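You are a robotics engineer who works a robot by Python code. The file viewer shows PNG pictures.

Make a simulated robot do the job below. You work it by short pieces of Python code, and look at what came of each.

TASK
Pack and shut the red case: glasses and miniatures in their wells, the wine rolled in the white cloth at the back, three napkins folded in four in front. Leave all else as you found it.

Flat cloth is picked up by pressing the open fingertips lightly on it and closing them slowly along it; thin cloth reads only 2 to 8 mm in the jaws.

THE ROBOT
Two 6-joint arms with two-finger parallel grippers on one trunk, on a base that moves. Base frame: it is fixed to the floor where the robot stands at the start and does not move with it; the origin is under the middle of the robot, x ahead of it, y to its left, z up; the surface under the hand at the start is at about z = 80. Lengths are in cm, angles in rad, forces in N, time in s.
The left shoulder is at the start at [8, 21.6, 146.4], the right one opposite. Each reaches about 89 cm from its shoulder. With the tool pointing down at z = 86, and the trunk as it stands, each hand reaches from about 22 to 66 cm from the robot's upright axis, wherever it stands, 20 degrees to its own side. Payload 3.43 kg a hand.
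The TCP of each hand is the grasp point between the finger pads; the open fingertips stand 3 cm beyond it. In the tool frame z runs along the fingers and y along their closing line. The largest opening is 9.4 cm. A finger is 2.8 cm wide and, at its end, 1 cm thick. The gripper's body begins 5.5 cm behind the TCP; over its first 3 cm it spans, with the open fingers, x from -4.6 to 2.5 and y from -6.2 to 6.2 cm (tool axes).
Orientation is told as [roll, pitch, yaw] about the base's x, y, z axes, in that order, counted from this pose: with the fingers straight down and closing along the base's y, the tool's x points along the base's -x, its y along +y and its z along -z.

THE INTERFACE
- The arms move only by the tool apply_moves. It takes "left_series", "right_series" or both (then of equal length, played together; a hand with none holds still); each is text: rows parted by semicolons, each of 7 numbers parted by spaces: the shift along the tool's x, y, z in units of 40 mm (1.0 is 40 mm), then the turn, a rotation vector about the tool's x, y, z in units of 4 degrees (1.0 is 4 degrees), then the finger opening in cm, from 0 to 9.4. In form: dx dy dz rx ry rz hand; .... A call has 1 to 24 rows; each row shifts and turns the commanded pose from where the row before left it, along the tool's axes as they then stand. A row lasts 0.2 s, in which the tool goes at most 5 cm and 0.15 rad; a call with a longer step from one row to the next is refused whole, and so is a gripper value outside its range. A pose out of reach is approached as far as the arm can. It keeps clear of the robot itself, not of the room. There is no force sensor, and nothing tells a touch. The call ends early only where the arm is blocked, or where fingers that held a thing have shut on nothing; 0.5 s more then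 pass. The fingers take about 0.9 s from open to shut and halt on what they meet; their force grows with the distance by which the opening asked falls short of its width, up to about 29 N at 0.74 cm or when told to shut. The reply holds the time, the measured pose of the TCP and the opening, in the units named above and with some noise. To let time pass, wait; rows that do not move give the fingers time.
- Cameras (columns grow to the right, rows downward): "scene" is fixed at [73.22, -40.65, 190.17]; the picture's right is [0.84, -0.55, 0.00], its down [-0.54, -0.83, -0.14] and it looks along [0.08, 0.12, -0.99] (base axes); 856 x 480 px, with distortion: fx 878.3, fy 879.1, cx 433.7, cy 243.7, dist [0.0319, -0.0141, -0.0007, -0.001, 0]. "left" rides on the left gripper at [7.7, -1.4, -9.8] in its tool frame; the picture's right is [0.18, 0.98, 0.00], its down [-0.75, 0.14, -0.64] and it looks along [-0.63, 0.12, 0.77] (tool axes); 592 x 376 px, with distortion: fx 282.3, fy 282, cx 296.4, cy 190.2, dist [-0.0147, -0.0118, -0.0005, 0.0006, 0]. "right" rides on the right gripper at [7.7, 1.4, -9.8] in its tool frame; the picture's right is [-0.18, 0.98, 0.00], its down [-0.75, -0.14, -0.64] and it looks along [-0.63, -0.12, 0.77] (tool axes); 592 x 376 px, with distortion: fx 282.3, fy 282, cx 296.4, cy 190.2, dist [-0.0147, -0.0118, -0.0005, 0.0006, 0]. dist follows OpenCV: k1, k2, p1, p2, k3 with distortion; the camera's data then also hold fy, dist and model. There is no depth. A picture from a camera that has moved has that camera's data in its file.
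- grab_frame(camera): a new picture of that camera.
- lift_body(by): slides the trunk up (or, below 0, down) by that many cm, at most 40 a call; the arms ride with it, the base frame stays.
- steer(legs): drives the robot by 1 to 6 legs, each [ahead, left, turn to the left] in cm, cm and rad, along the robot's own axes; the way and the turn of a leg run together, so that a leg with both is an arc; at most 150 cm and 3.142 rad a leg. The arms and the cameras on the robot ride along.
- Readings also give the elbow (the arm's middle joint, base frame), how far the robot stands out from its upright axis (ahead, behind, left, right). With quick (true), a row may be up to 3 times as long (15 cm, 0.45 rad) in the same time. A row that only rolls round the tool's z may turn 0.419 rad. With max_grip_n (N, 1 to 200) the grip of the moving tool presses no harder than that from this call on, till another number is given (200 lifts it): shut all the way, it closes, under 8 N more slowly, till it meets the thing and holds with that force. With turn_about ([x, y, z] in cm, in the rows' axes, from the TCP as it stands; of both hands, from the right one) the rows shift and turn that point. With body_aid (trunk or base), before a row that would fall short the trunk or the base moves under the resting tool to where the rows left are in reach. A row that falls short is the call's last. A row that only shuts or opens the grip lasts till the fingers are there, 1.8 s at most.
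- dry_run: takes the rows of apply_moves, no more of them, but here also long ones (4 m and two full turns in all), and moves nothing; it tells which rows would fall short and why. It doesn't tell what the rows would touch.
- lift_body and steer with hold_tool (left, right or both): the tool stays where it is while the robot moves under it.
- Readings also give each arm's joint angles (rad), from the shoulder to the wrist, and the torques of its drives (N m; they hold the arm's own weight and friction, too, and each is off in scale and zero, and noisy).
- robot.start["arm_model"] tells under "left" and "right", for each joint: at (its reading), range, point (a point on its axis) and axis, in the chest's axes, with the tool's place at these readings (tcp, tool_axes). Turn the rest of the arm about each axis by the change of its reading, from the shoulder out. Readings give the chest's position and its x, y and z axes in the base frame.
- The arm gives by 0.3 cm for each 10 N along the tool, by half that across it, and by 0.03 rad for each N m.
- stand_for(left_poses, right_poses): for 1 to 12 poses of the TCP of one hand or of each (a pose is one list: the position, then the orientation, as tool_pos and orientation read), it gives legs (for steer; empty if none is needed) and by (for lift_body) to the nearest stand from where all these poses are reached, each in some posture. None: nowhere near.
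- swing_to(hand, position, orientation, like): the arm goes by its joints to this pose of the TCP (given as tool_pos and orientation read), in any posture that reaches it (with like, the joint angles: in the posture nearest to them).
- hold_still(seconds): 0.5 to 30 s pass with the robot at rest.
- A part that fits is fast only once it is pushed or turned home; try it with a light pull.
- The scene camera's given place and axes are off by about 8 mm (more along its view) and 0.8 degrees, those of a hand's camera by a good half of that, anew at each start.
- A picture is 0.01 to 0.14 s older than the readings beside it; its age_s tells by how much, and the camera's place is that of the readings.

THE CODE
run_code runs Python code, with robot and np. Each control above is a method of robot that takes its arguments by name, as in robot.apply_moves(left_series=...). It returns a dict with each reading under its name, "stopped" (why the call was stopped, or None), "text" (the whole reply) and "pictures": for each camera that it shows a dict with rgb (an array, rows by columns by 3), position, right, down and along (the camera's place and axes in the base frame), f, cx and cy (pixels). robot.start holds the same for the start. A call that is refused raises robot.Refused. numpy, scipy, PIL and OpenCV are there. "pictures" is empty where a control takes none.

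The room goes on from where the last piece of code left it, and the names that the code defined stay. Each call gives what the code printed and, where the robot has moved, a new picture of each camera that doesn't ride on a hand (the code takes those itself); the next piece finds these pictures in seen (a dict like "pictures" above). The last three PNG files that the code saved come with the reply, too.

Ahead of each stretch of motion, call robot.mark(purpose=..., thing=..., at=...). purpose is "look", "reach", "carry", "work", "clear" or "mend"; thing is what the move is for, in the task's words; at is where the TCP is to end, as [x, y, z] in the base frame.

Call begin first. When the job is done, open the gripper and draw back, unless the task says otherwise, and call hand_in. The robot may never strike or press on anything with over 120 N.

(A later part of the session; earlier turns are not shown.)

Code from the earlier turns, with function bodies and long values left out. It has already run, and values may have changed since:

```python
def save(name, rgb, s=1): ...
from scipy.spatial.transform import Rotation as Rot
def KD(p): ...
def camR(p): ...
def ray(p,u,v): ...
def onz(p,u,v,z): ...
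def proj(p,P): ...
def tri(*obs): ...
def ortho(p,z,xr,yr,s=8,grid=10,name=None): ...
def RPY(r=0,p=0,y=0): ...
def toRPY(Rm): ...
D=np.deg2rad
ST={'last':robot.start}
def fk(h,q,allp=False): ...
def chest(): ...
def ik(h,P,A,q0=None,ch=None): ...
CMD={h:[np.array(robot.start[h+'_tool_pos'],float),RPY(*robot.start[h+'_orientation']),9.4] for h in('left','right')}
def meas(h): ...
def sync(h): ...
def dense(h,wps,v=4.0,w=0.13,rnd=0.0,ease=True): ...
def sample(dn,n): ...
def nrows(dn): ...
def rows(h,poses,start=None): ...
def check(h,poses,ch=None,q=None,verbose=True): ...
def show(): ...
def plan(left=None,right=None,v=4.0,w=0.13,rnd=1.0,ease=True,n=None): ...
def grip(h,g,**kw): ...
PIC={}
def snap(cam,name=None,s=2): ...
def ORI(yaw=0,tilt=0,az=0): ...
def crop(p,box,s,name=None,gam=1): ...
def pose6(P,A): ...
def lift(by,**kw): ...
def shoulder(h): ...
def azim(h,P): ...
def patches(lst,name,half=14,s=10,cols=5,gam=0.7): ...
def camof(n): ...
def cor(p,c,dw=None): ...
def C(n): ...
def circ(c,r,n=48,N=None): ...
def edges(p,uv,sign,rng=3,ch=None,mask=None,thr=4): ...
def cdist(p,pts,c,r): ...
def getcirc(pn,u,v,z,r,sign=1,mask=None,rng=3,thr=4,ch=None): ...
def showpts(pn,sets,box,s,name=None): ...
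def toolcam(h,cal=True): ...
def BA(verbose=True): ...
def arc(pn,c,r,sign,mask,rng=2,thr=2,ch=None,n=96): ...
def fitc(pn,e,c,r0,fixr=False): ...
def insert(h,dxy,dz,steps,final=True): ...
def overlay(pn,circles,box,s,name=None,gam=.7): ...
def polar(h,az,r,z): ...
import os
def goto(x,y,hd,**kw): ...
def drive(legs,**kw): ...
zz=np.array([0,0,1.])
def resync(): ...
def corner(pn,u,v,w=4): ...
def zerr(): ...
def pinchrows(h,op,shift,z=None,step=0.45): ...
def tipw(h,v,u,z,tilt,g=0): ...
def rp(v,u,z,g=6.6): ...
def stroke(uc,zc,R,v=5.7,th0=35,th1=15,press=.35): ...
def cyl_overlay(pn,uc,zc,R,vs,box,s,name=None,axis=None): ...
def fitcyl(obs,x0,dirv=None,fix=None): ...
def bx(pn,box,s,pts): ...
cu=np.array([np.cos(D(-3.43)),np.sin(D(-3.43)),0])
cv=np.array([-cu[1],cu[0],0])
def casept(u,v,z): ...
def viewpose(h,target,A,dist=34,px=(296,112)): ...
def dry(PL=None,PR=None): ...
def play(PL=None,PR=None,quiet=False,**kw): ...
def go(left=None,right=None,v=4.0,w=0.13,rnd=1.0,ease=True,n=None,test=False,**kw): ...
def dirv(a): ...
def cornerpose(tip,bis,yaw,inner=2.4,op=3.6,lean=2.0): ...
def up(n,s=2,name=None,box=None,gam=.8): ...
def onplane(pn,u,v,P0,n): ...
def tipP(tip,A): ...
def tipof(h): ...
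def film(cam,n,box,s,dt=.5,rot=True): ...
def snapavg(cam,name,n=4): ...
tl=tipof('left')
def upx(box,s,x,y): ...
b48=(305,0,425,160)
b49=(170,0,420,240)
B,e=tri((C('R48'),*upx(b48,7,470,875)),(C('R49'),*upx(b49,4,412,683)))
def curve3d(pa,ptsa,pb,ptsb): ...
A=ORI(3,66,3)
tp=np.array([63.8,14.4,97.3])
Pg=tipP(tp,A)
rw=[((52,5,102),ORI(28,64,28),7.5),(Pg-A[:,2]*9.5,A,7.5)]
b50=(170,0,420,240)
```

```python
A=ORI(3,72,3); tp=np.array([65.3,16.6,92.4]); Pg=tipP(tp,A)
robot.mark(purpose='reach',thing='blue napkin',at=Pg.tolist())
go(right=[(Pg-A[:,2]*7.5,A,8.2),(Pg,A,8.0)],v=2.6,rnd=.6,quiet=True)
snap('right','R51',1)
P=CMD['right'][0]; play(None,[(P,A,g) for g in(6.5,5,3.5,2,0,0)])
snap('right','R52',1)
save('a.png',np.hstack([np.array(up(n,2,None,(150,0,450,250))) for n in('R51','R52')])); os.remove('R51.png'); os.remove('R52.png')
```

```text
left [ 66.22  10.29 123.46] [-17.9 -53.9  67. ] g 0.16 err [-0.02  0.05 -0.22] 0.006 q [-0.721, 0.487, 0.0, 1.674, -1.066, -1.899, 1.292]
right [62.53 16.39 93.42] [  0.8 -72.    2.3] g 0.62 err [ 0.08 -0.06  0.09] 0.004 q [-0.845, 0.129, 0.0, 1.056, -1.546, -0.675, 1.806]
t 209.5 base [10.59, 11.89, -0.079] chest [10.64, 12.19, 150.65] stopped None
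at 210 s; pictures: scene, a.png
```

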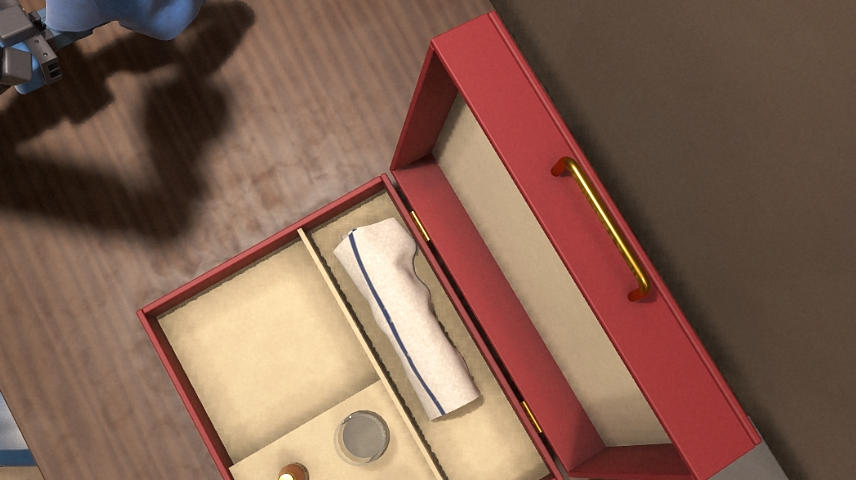

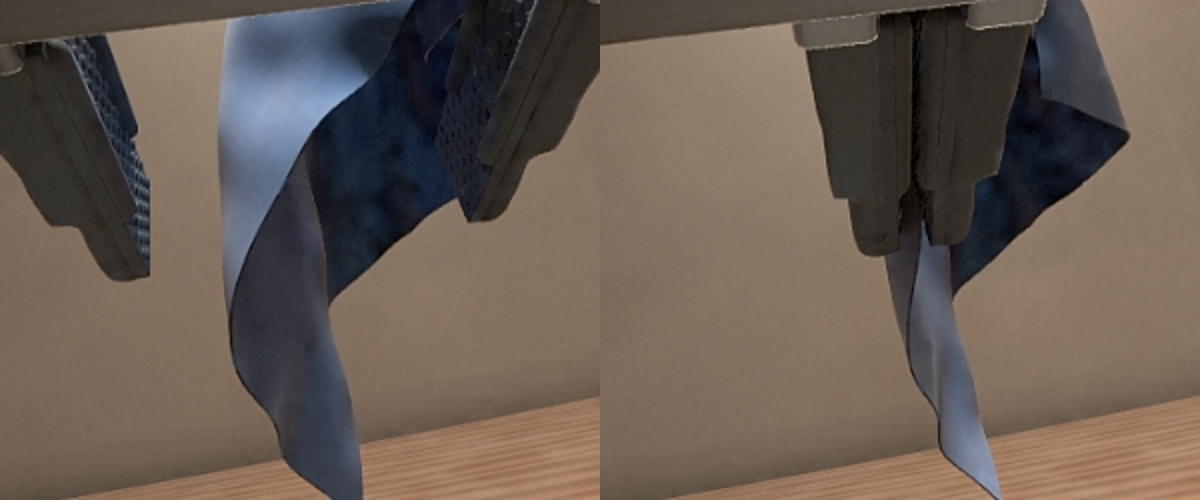

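```python
def TP(tip,A,g=0): return (tipP(tip,A),A,g)
lw=[TP((67.5,20,120),ORI(5,45,5)),TP((67,24.5,116),ORI(-45,36,-15)),TP((66,26.5,111.5),ORI(-90,30,-30))]
rw=[TP((65.5,6,96.5),ORI(25,62,10)),TP((65.5,0.5,103.5),ORI(55,50,15)),TP((66,-1.5,111.5),ORI(88,38,20))]
robot.mark(purpose='work',thing='blue napkin',at=rw[-1][0].tolist())
def go2(lw,rw,v=3.5,w=.13,rnd=.7,test=False,**kw):
    """both hands pass their waypoints at the same moments"""
    dl=dense('left',lw,v,w,rnd); dr=dense('right',rw,v,w,rnd); T=np.r_[0,np.cumsum(np.maximum(np.diff(dl[1]),np.diff(dr[1])))]
    dl=(dl[0],T,rnd,True); dr=(dr[0],T,rnd,True); n=nrows(dl); PL,PR=sample(dl,n),sample(dr,n)
    ds=[np.linalg.norm(a[0]+3*a[1][:,2]-b[0]-3*b[1][:,2]) for a,b in zip(PL,PR)]
    t=dry(PL,PR); print(n,'rows; tip distance',np.round([min(ds),max(ds)],1),t)
    if test: return 'fall short' not in t
    if 'fall short' in t: raise RuntimeError('unreachable')
    return play(PL,PR,**kw)
print(np.linalg.norm(tipof('left')-tipof('right')))
go2(lw,rw)
ST['last']=robot.hold_still(seconds=0.8)
snap('left','L53',1); snap('right','R53',1)
```

```text
29.739942121781056
21 rows; tip distance [26.2 29.4] every row is in reach
left [ 64.61  27.09 113.98] [ 26.4 -14.5 -93.5] g 0.16 err [-0.09 -0.16 -0.12] 0.003 q [0.052, 0.127, 0.0, 2.107, 0.25, -1.763, -1.443]
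right [ 64.2   -2.1  113.93] [-35.9 -13.   92.4] g 0.62 err [-0.06  0.03  0.07] 0.006 q [-0.176, 0.103, 0.0, 2.077, 0.148, -1.534, -1.393]
t 214.7 base [10.59, 11.89, -0.079] chest [10.62, 12.19, 150.65] stopped None
at 216 s; pictures: scene, L53.png, R53.png
```

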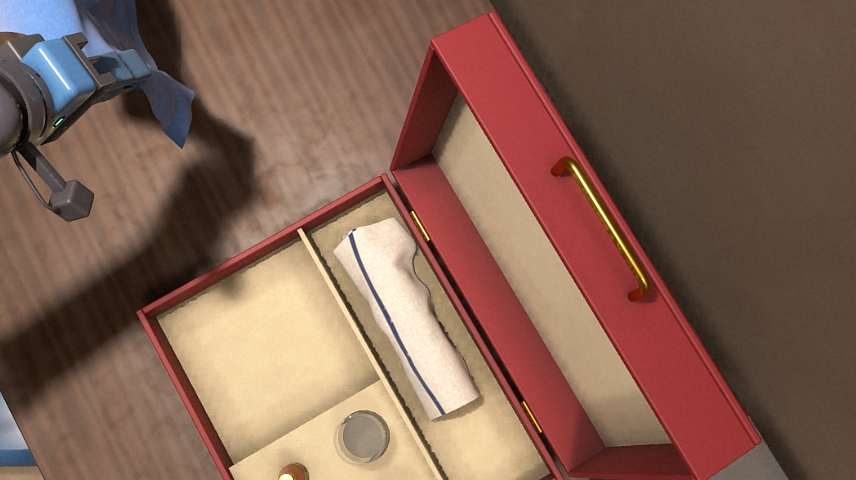

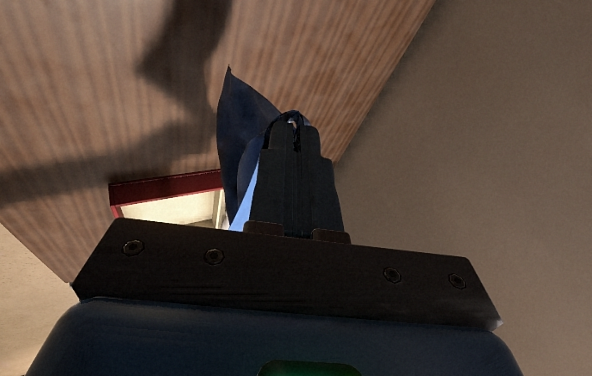

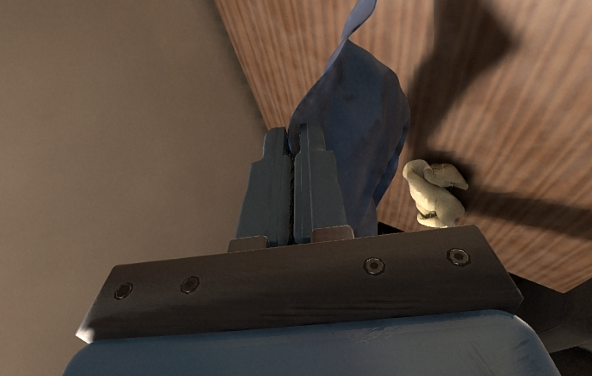

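```python
lw=[TP((67.5,26.5,108),ORI(-92,26,-25)),TP((58,26.8,101),ORI(-94,18,-20)),TP((45.5,27.5,97),ORI(-95,12,-15))]
rw=[TP((67,-1.5,108),ORI(90,32,18)),TP((57.5,-1.2,101),ORI(92,22,15)),TP((45,-.5,97),ORI(95,14,12))]
robot.mark(purpose='work',thing='blue napkin',at=(rw[-1][0]-zz*9).tolist())
go2(lw,rw,v=2.8,quiet=True)
lift(-9)
snap('left','L54',1); snap('right','R54',1); PIC['S54']=snap('scene')
```

```text
12 rows; tip distance [28. 28.] every row is in reach
left [44.75 27.59 91.01] [ 11.7  -2.3 -95.4] g 0.16 err [0. 0. 0.] 0.0 q [-0.131, -0.401, 0.0, 2.222, 0.016, -1.613, -1.45]
right [44.31 -0.59 91.05] [-14.   -1.6  95. ] g 0.62 err [0. 0. 0.] 0.0 q [-0.433, -0.312, 0.0, 2.154, -0.038, -1.599, -1.304]
t 220.6 base [10.59, 11.89, -0.079] chest [10.6, 12.19, 141.64] stopped None
at 222 s; pictures: scene, L54.png, R54.png
```

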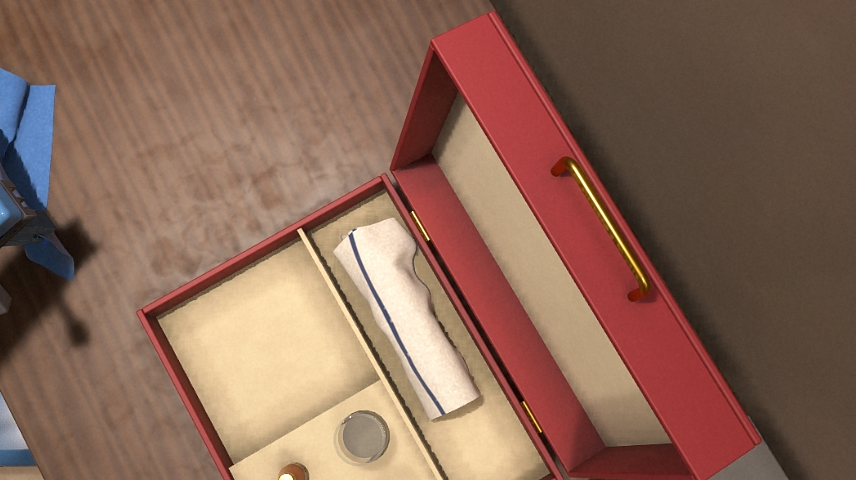

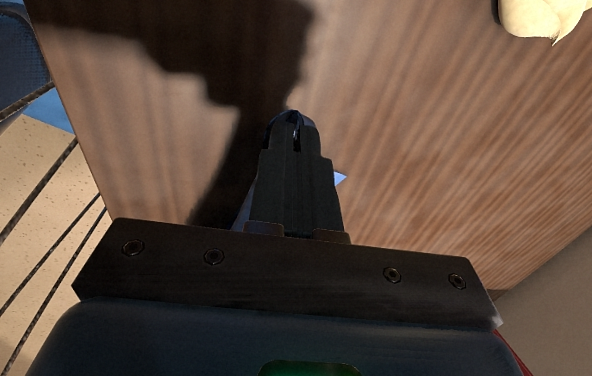

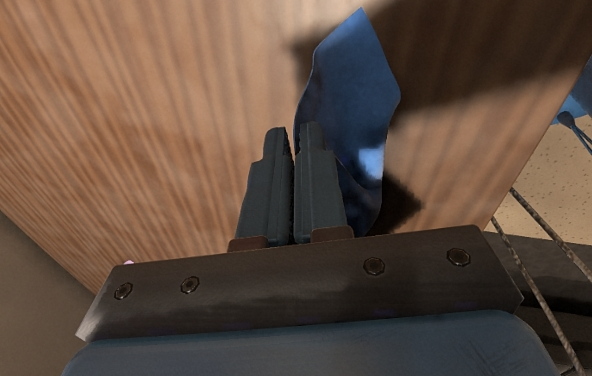

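```python
ortho(C('S54'),80.3,(35,65),(-12,28),24,5,'a.png')
print(tri((C('S54'),55.5,85),(C('L54'),348,176)))
```

```text
(array([53.76832996, 17.7156804 , 79.87764554]), [0.13, 0.13])
at 222 s; pictures: a.png
```

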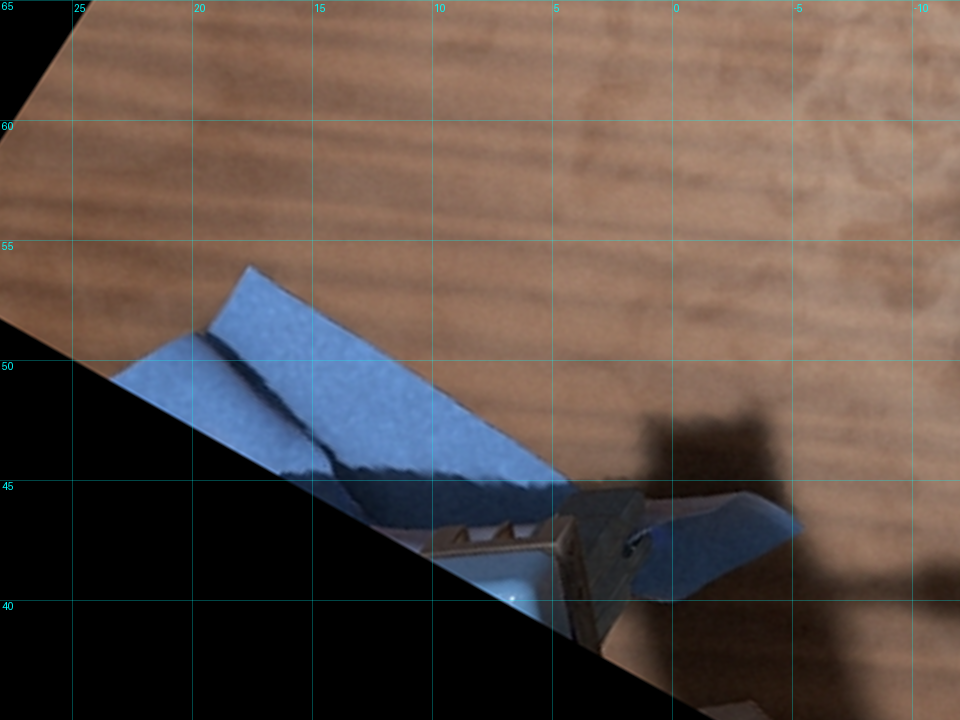

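```python
P,A,_=CMD['right']; PLh,ALh,_=CMD['left']
robot.mark(purpose='reach',thing='blue napkin',at=[53,17.4,83])
play(None,[(P-zz*1.0,A,1.5),(P-zz*2.2,A,3),(P-zz*2.6,A,3.6),(P-zz*2.6,A,3.6)],quiet=True)
cB,AB=cornerpose([53.7,17.6],193,103)
go2([(PLh+[-1.5,2,1.5],ALh,0),(PLh+[-3,5,3],ALh,0)],[(P+[0.5,0,3.5],A,3.6),(cB+[0,-1.5,91],AB,3.6)],v=3.2)
snap('right','R55',2); snap('left','L55',1)
```

```text
9 rows; tip distance [19.9 29.3] every row is in reach
left [41.73 32.64 93.88] [ 11.6  -2.  -95.1] g 0.16 err [-0.02  0.05 -0.13] 0.007 q [0.112, -0.496, 0.0, 2.37, 0.059, -1.677, -1.679]
right [53.24 15.97 90.94] [  2.   0. 103.] g 3.62 err [ 0.02 -0.02 -0.06] 0.0 q [-0.689, 0.276, 0.0, 1.525, 0.014, -1.833, -1.18]
t 225.2 base [10.59, 11.89, -0.079] chest [10.63, 12.2, 141.64] stopped None
at 225 s; pictures: scene, R55.png, L55.png
```

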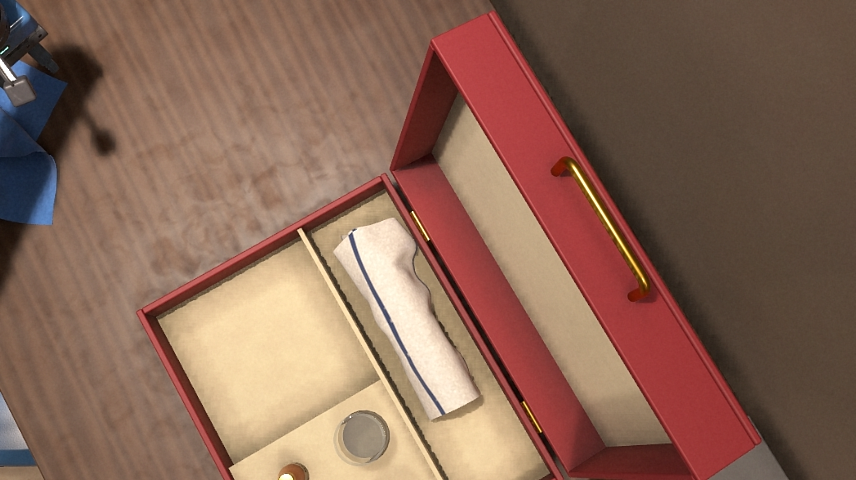

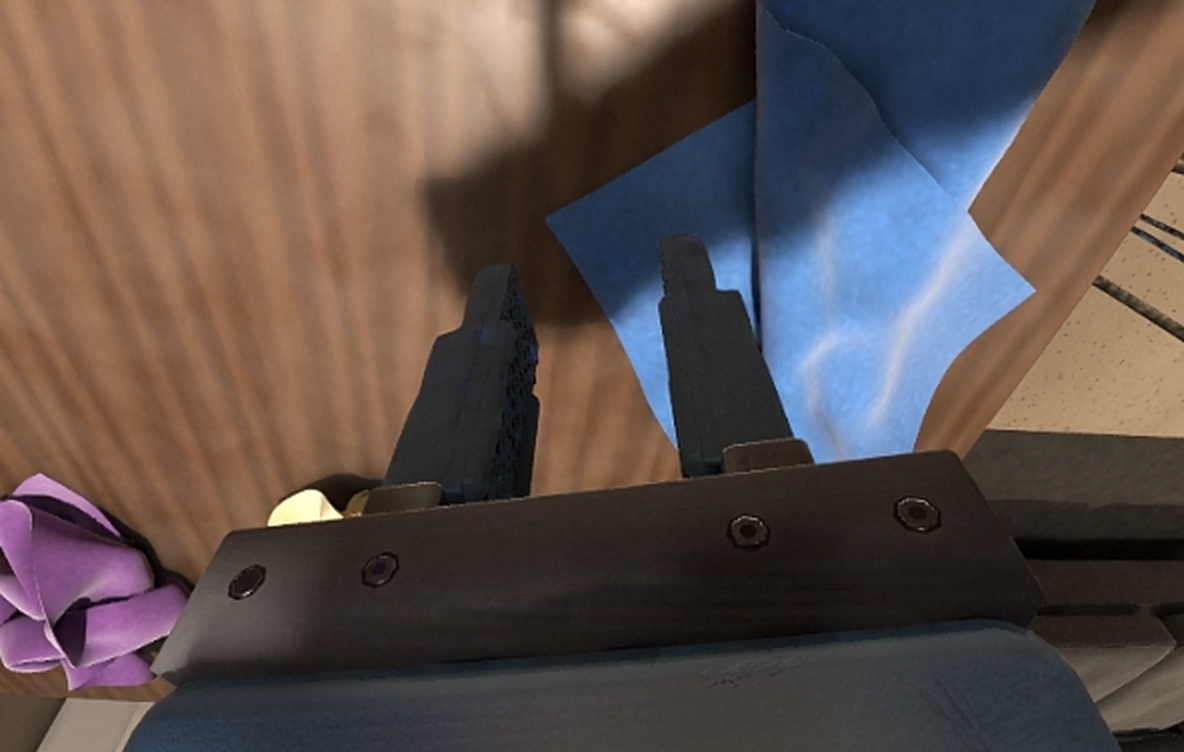

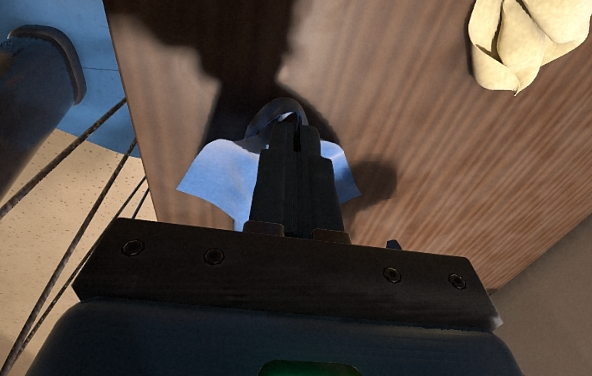

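```python
def cornerfrom(pn,tip,e1,e2,z=80.15,s=2):
    p=[onz(C(pn),u/s-(.25 if s==2 else 0),v/s-(.25 if s==2 else 0),z) for u,v in(tip,e1,e2)]
    d1=(p[1]-p[0])/np.linalg.norm(p[1]-p[0]); d2=(p[2]-p[0])/np.linalg.norm(p[2]-p[0]); b=d1+d2
    az=lambda d:float(np.rad2deg(np.arctan2(d[1],d[0]))); print('tip',p[0].round(2),'edges',round(az(d1)),round(az(d2)),'bis',round(az(b)))
    return p[0],az(b)
tipB,bis=cornerfrom('R55',(545,217),(680,140),(620,340))
cB,AB=cornerpose(tipB,bis,(bis-90)%360,inner=2.4)
go(right=[(cB+zz*85,AB,3.6),(cB+zz*83.6,AB,3.6)],v=3,rnd=.3,quiet=True)
go(right=[(cB+zz*82.8,AB,3.6)],v=.5,rnd=0,quiet=True); print(zerr())
snap('right','R56',1)
play(None,pinchrows('right',3.6,dirv(bis)*0.6,82.75))
P=CMD['right'][0]
robot.mark(purpose='work',thing='blue napkin',at=[62,-1,114])
go(right=[(P+zz*4+[.5,-1,0],AB,0)],v=1.6,quiet=True)
snap('right','R57',1)
save('a.png',np.hstack([np.array(crop(PIC[n],(200,50,420,240),4,gam=.6)) for n in('R56','R57')])); os.remove('R56.png'); os.remove('R57.png'); show()
```

```text
tip [54.7  17.11 80.15] edges -148 120 bis 166
([-0.03, 0.28], [1.01, 13.3])
left [41.69 32.62 93.98] [ 11.7  -2.  -95.1] g 0.16 err [-0.06  0.03 -0.03] 0.007 q [0.112, -0.494, 0.0, 2.372, 0.059, -1.679, -1.679]
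right [53.81 17.46 83.11] [ 1.7 -0.4 76.1] g 0.16 err [0.17 0.09 0.36] 0.009 q [-0.702, 0.311, 0.0, 1.23, 0.028, -1.553, -0.703]
t 235.1 base [10.6, 11.89, -0.079] chest [10.56, 12.19, 141.64] stopped None
left [41.73 32.64 93.94] [ 11.6  -2.  -95.1] g 0.16 err [-0.02  0.05 -0.07] 0.007 q [0.112, -0.494, 0.0, 2.372, 0.059, -1.679, -1.679]
right [54.19 16.35 86.73] [ 1.9 -0.4 76.1] g 0.14 err [ 0.05 -0.02 -0.02] 0.007 q [-0.677, 0.29, 0.0, 1.374, 0.03, -1.681, -0.723]
t 236.3 base [10.59, 11.89, -0.079] chest [10.64, 12.2, 141.64] stopped None
at 236 s; pictures: scene, a.png
```

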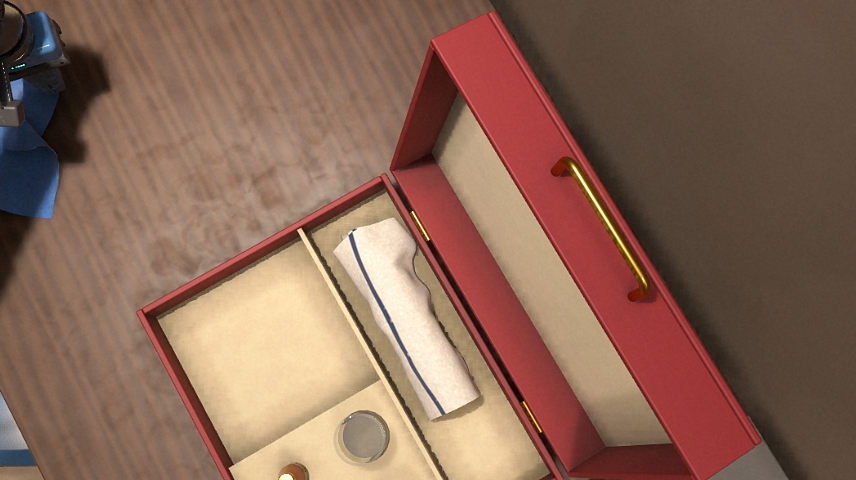

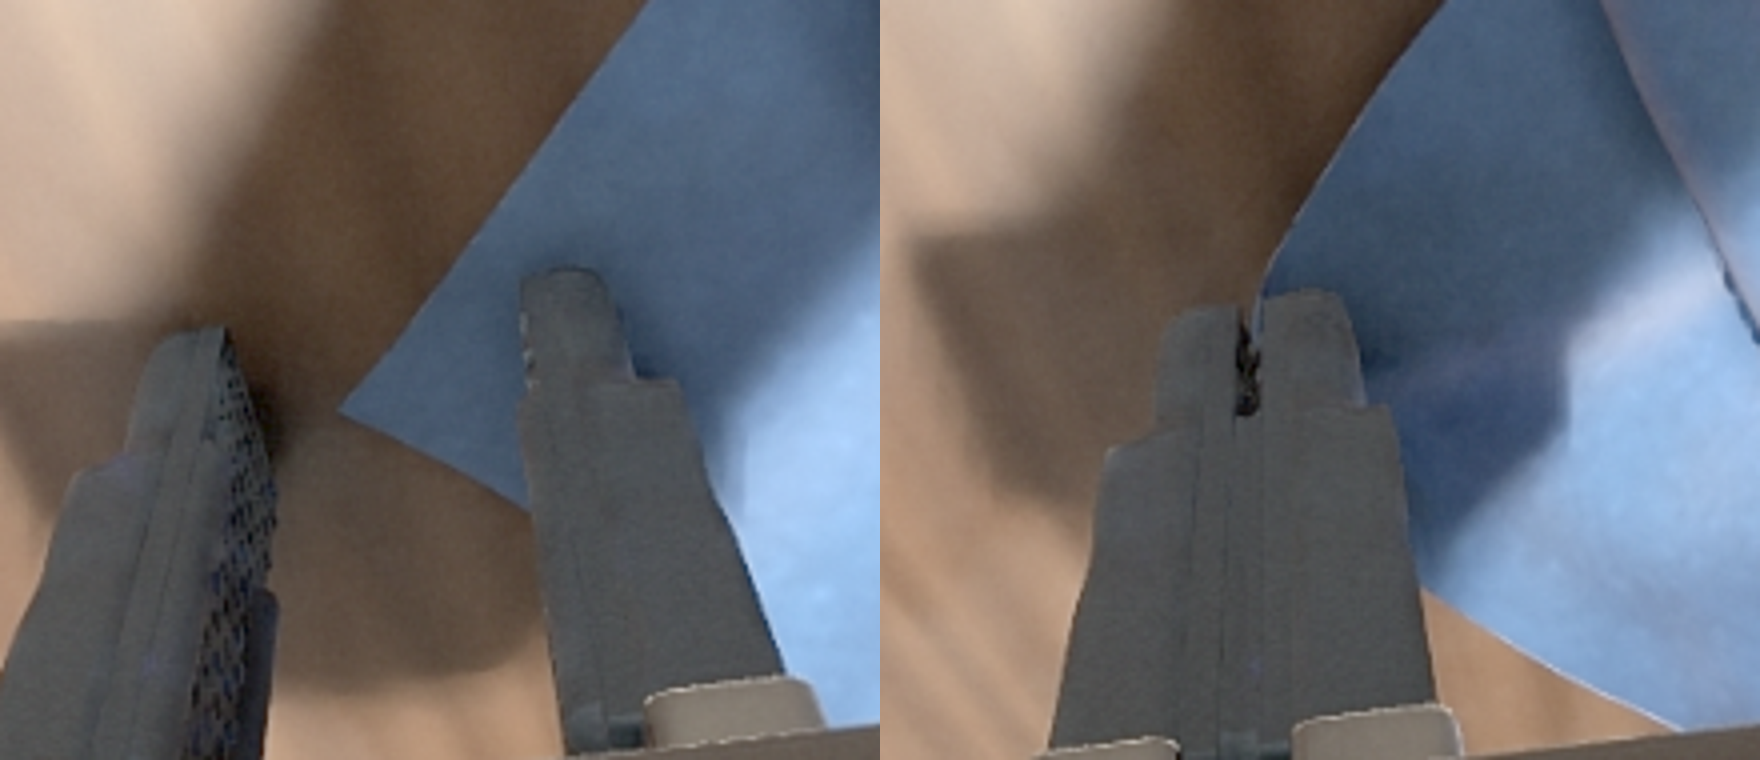

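```python
robot.mark(purpose='work',thing='blue napkin',at=[52,-5,114])
lift(6)
def ORI2(yaw,out,side,az=-3.4):
    """lean the fingers outward (away from the robot) by out, and toward the left by side"""
    return Rot.from_rotvec(-D(out)*dirv(az+90)).as_matrix()@Rot.from_rotvec(D(side)*dirv(az)).as_matrix()@ORI(yaw)
cen=np.array([53.5,7,112.]); w=24.4
lw=[TP((48,27,104),ORI2(-35,16,-8)),TP((53,22,109.5),ORI2(25,20,-14)),TP(cen+cv*w/2,ORI2(86.6,22,-20))]
rw=[TP((56,8,100),ORI2(80,10,6)),TP((55,-1,108),ORI2(84,18,14)),TP(cen-cv*w/2,ORI2(86.6,22,20))]
go2(lw,rw,w=.145)
ST['last']=robot.hold_still(seconds=0.8)
snap('left','L58',1); snap('right','R58',2)
```

```text
left [41.75 32.63 99.89] [ 11.6  -2.  -95.1] g 0.16 err [0. 0. 0.] 0.0 q [0.11, -0.494, 0.0, 2.37, 0.059, -1.677, -1.679]
right [54.17 16.34 92.68] [ 1.9 -0.3 76.1] g 0.14 err [0. 0. 0.] 0.0 q [-0.677, 0.29, 0.0, 1.372, 0.028, -1.679, -0.723]
t 237.6 base [10.59, 11.89, -0.079] chest [10.64, 12.2, 147.63] stopped None
23 rows; tip distance [20.9 24.4] every row is in reach
left [ 53.21  20.2  114.63] [-23.5  18.5  78.7] g 0.16 err [-0.03 -0.07  0.02] 0.004 q [-0.127, -0.026, 0.0, 2.436, 0.318, -1.96, 1.834]
right [ 51.71  -6.04 114.59] [-23.2 -18.4  94.2] g 0.14 err [ 0.05  0.1  -0.02] 0.003 q [0.021, -0.012, 0.0, 2.421, 0.401, -2.007, -1.431]
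t 242.7 base [10.59, 11.89, -0.079] chest [10.62, 12.19, 147.63] stopped None
at 244 s; pictures: scene, L58.png, R58.png
```

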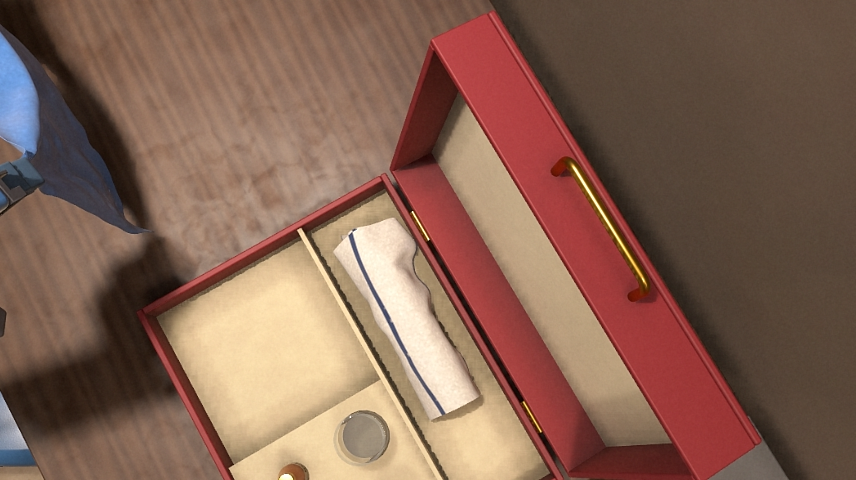

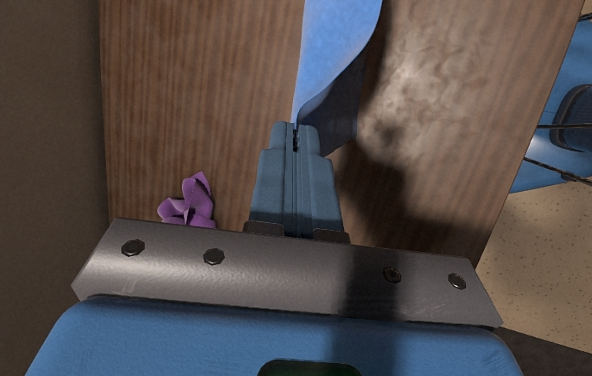

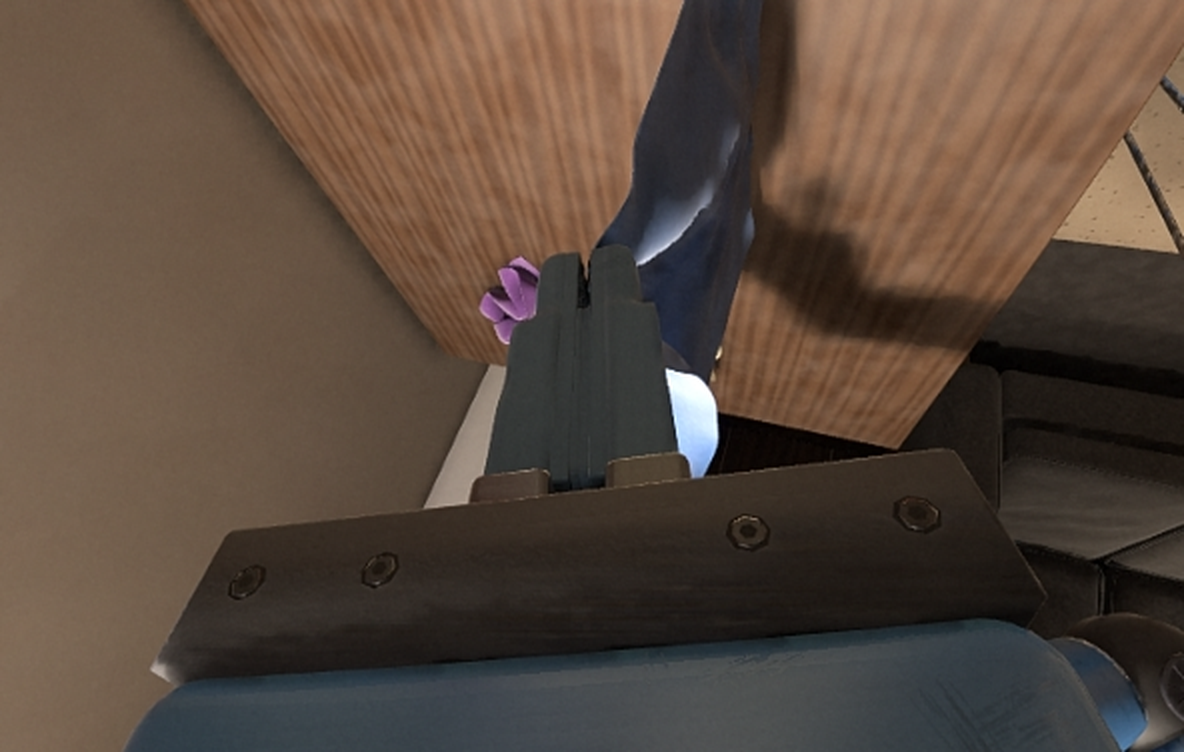

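```python
PIC['S58']=snap('scene')
o,d=ray(C('S58'),150,231)
for z in(80,82,84,86): print(np.round(o+d*(z-o[2])/d[2],1))
def hold2(cen,w,out,side=20,yl=86.6,yr=86.6): 
    cen=np.array(cen,float); return TP(cen+cv*w/2,ORI2(yl,out,-side)),TP(cen-cv*w/2,ORI2(yr,out,side))
a,b=hold2(cen+[0,0,-.5],26.4,23)
go2([a],[b],v=.6,rnd=0)
snap('left','L59',1); snap('right','R59',1)
```

```text
[54.2 -5.4 80. ]
[54.5 -6.  82. ]
[54.9 -6.6 84. ]
[55.2 -7.3 86. ]
2 rows; tip distance [25.4 26.4] every row is in reach
left [ 53.2   21.27 114.17] [-24.2  18.2  78.8] g 0.16 err [-0.05  0.    0.08] 0.005 q [-0.094, -0.051, 0.0, 2.44, 0.323, -1.937, 1.799]
right [ 51.55  -7.09 114.24] [-24.1 -18.4  94.4] g 0.14 err [0.   0.05 0.15] 0.005 q [0.063, -0.03, 0.0, 2.421, 0.415, -1.986, -1.47]
t 244.3 base [10.59, 11.89, -0.079] chest [10.58, 12.19, 147.63] stopped None
at 245 s; pictures: scene, L59.png, R59.png
```

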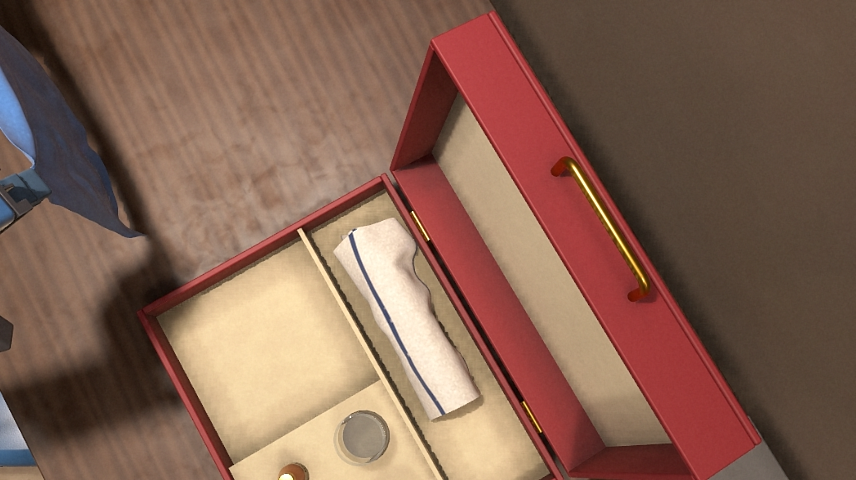

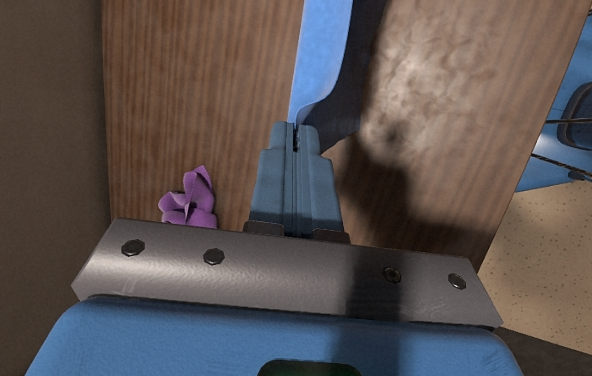

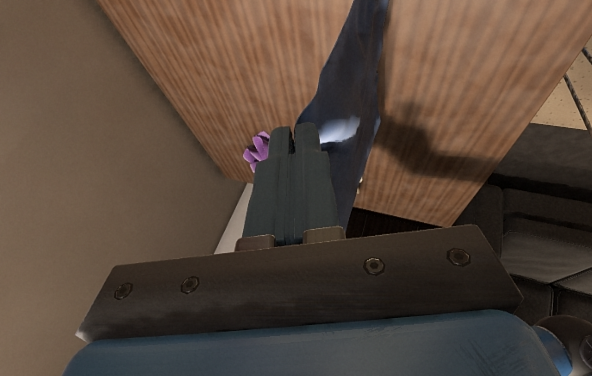

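```python
def tq(): print(ST['last']['left_joint torques'],ST['last']['right_joint torques'])
tq()
a,b=hold2(cen+[0,0,-.8],27.4,23,18)
go2([a],[b],v=.4,rnd=0); tq(); print(np.linalg.norm(tipof('left')-tipof('right')))
snap('left','L60',1); PIC['S60']=snap('scene')
```

```text
[2.26, 8.81, 0.98, 5.06, 0.58, 0.64, 0.33] [-0.97, 7.64, -0.53, 5.81, 0.5, 0.67, -0.01]
2 rows; tip distance [26.9 27.4] every row is in reach
left [ 53.22  21.6  113.86] [-24.   16.7  79.5] g 0.16 err [-0.04 -0.07  0.03] 0.004 q [-0.103, -0.054, 0.0, 2.44, 0.286, -1.937, 1.794]
right [ 51.54  -7.38 113.86] [-23.9 -16.4  93.6] g 0.14 err [0.03 0.15 0.03] 0.005 q [0.045, -0.037, 0.0, 2.423, 0.365, -1.981, -1.478]
t 245.8 base [10.59, 11.89, -0.079] chest [10.63, 12.18, 147.63] stopped None
[3.24, 7.96, 1.43, 5.49, 0.44, 0.51, 0.39] [-0.95, 7.0, -0.52, 6.28, 0.18, 0.68, 0.08]
27.178909737586906
at 246 s; pictures: scene, L60.png
```

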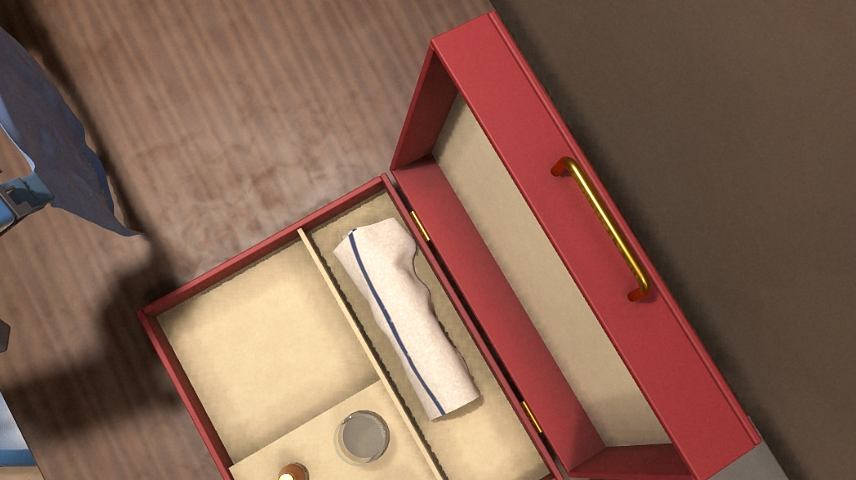

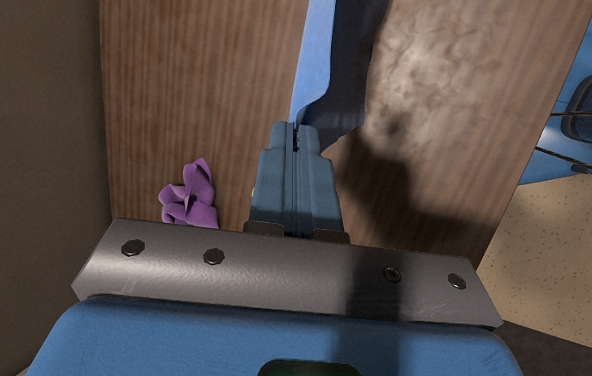

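```python
def seq2(lst,w,**kw):
    L_=[];R_=[]
    for c,out,side in lst:
        a,b=hold2(c,w,out,side,**kw); L_.append(a); R_.append(b)
    return L_,R_
c0=np.array([53.5,7,0.])
lw,rw=seq2([(c0+cu*2.5+zz*109,20,18),(c0+cu*10+zz*102.5,12,16),(c0+cu*17.5+zz*95.5,6,14)],27.3)
robot.mark(purpose='work',thing='blue napkin',at=rw[-1][0].tolist())
go2(lw,rw,v=2.2)
snap('left','L61',1); snap('right','R61',1); PIC['S61']=snap('scene')
```

```text
12 rows; tip distance [27.3 27.4] every row is in reach
left [71.52 20.3  98.45] [-6.5 14.  85.1] g 0.16 err [-0.   -0.02  0.06] 0.006 q [-0.079, 0.417, 0.0, 1.34, 0.236, -1.621, 1.681]
right [69.83 -8.33 98.41] [ -5.9 -13.8  88.1] g 0.14 err [0.02 0.05 0.02] 0.005 q [-0.012, 0.44, 0.0, 1.306, 0.244, -1.644, -1.559]
t 248.9 base [10.59, 11.89, -0.079] chest [10.66, 12.18, 147.63] stopped None
at 249 s; pictures: scene, L61.png, R61.png
```

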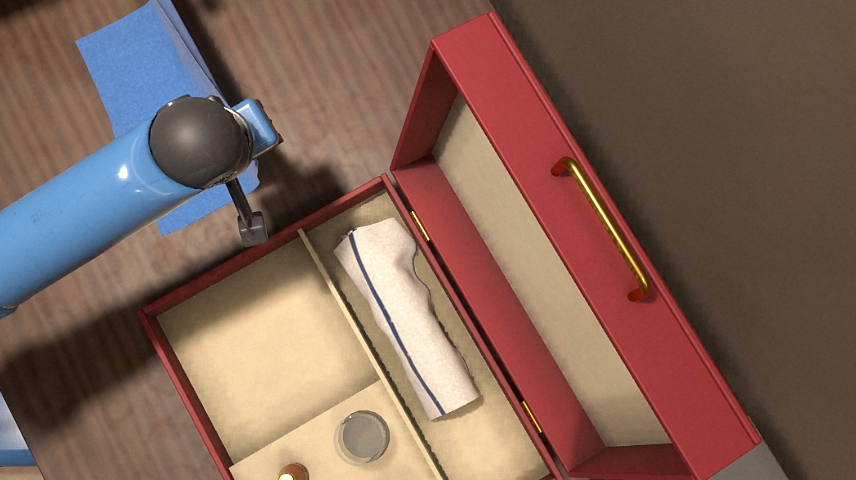

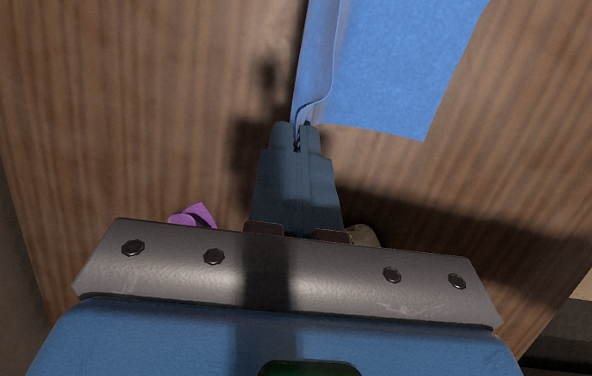

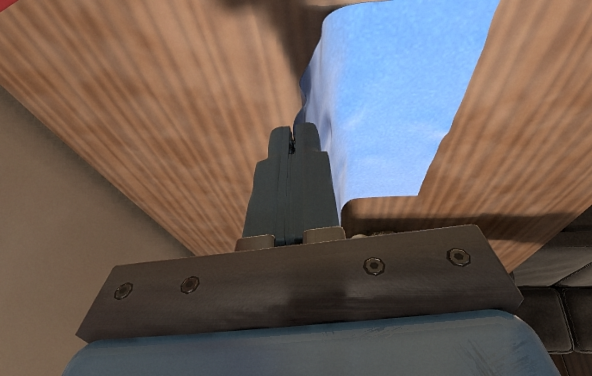

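```python
cl=onz(C('S61'),75,41,80.15); cr=onz(C('S61'),163,236,80.15); print(cl,cr,np.linalg.norm(cl-cr))
print(onz(C('L61'),423,142,80.15),onz(C('R61'),418.5,195.5,80.15))
ortho(C('S61'),80.15,(48,78),(-14,28),22,5,'a.png')
```

```text
[58.99764689 21.41545756 80.15      ] [55.25287633 -6.84389558 80.15      ] 28.506391318426896
[58.59033849 21.64100302 80.15      ] [58.44922474 21.31885538 80.15      ]
at 249 s; pictures: a.png
```

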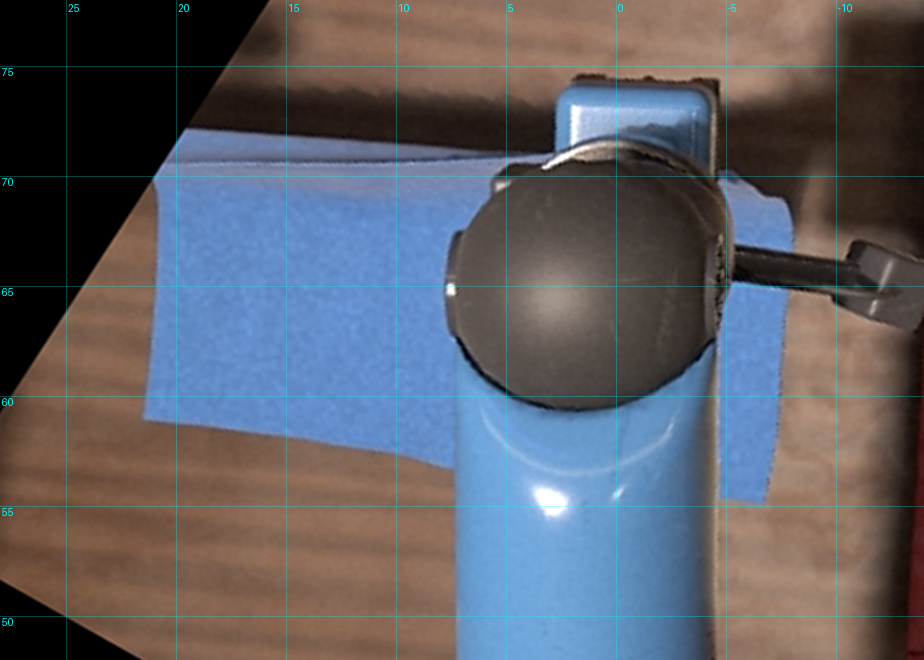

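```python
cl=np.array([58.55,21.5,0]); cr=np.array([55.0,-6.8,0]); e=(cl-cr)/np.linalg.norm(cl-cr); n_=np.array([e[1],-e[0],0]); azn=float(np.rad2deg(np.arctan2(n_[1],n_[0])))
tl=cl+n_*1.9-e*.7+zz*82.0; tr=cr+n_*1.9+e*.7+zz*82.0
ALf=ORI2(azn+90,42,-14,azn); ARf=ORI2(azn+90,42,14,azn)
l0,r0=tipof('left'),tipof('right')
lw=[TP((l0+tl)/2+zz*1.3-n_*.5,ORI2(azn+91,26,-14,azn)),TP(tl+zz*2.2+n_*.7,ALf),TP(tl,ALf)]
rw=[TP((r0+tr)/2+zz*1.3-n_*.5,ORI2(azn+91,26,14,azn)),TP(tr+zz*2.2+n_*.7,ARf),TP(tr,ARf)]
robot.mark(purpose='work',thing='blue napkin',at=rw[-1][0].tolist())
go2(lw,rw,v=2.0,rnd=.5)
snap('left','L62',1); snap('right','R62',1); PIC['S62']=snap('scene')
ortho(C('S62'),80.6,(48,78),(-14,28),22,5,'a.png')
```

```text
12 rows; tip distance [27.1 27.3] every row is in reach
left [58.53 21.59 84.18] [-42.8  10.2  73.4] g 0.16 err [0.02 0.06 0.02] 0.003 q [-0.115, -0.194, 0.0, 1.484, 0.368, -0.578, 1.307]
right [54.95 -6.85 84.18] [-42.5 -10.1  92.2] g 0.14 err [ 0.   -0.03  0.02] 0.008 q [-0.072, -0.244, 0.0, 1.531, 0.302, -0.562, -1.742]
t 252.3 base [10.59, 11.89, -0.079] chest [10.65, 12.18, 147.63] stopped None
at 252 s; pictures: scene, L62.png, R62.png, a.png
```

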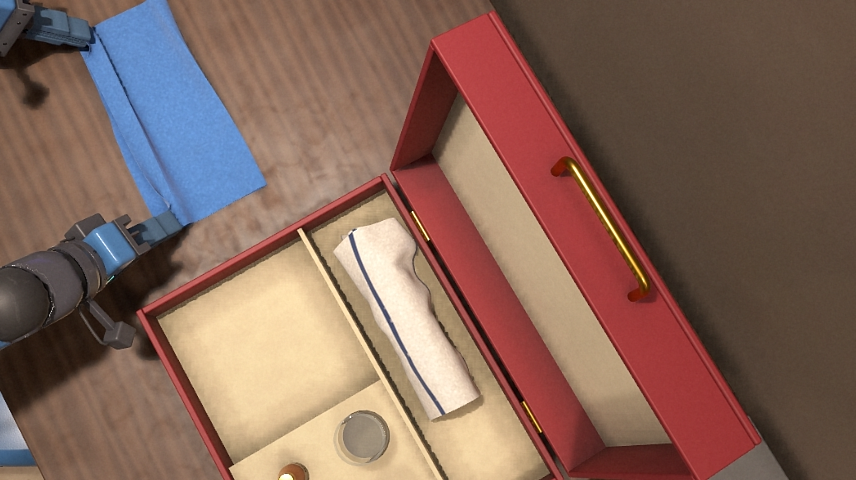

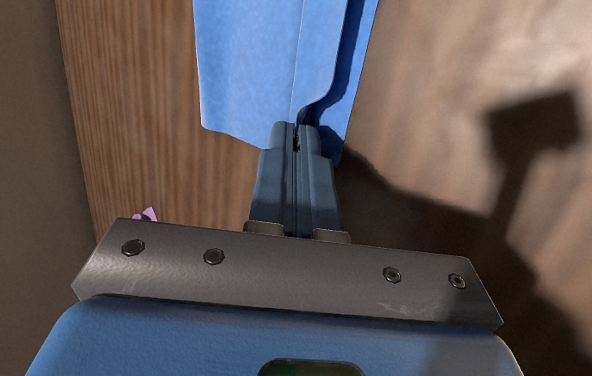

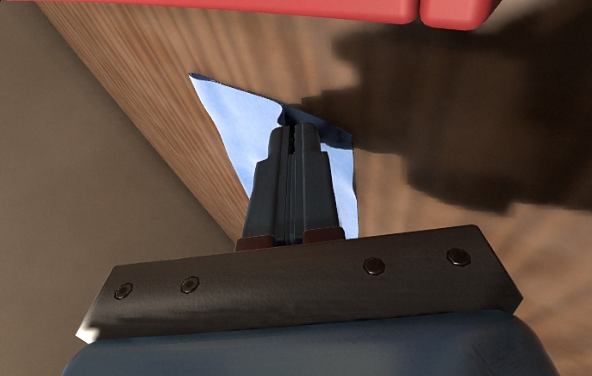

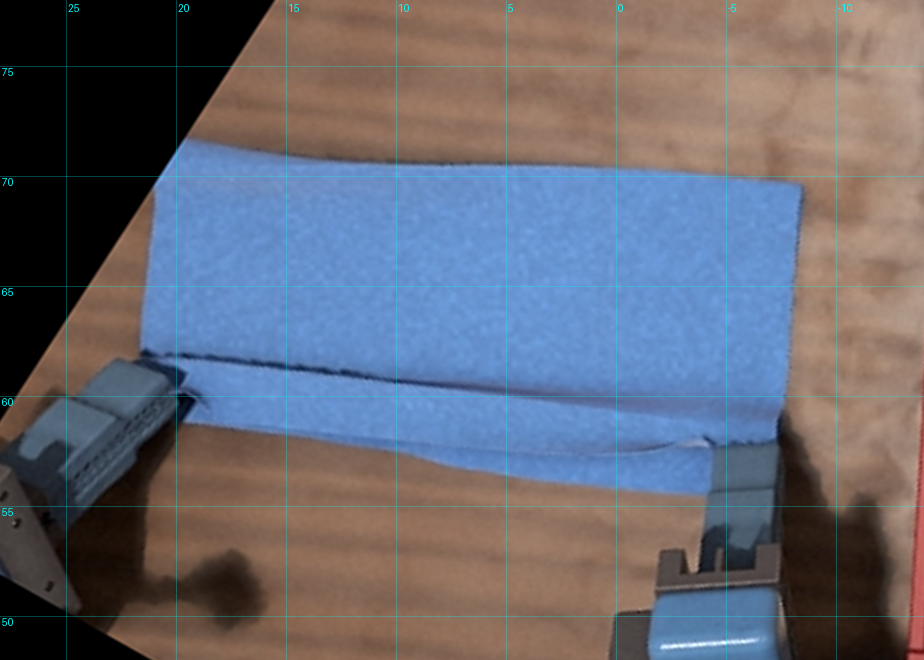

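```python
(PL_,AL_,_),(PR_,AR_,_)=CMD['left'],CMD['right']
robot.mark(purpose='clear',thing='blue napkin',at=(PR_+[-4,0,8]).tolist())
play([(PL_,AL_,g) for g in(1.6,1.6,1.6)],[(PR_,AR_,g) for g in(1.6,1.6,1.6)],quiet=True)
go2([(PL_-n_*2.5+zz*1.2,AL_,1.8),(PL_-n_*4+zz*7+e*2,ORI2(80,25,-5),3.6)],[(PR_-n_*2.5+zz*1.2,AR_,1.8),(PR_-n_*6+zz*10-e*3,ORI2(80,30,5),3.6)],v=2.2,rnd=.5,quiet=True)
PIC['S63']=snap('scene'); snap('left','L63',1); snap('right','R63',1)
ortho(C('S63'),80.4,(48,78),(-14,28),22,5,'a.png')
```

```text
7 rows; tip distance [27.1 33.2] every row is in reach
at 256 s; pictures: scene, L63.png, R63.png, a.png
```

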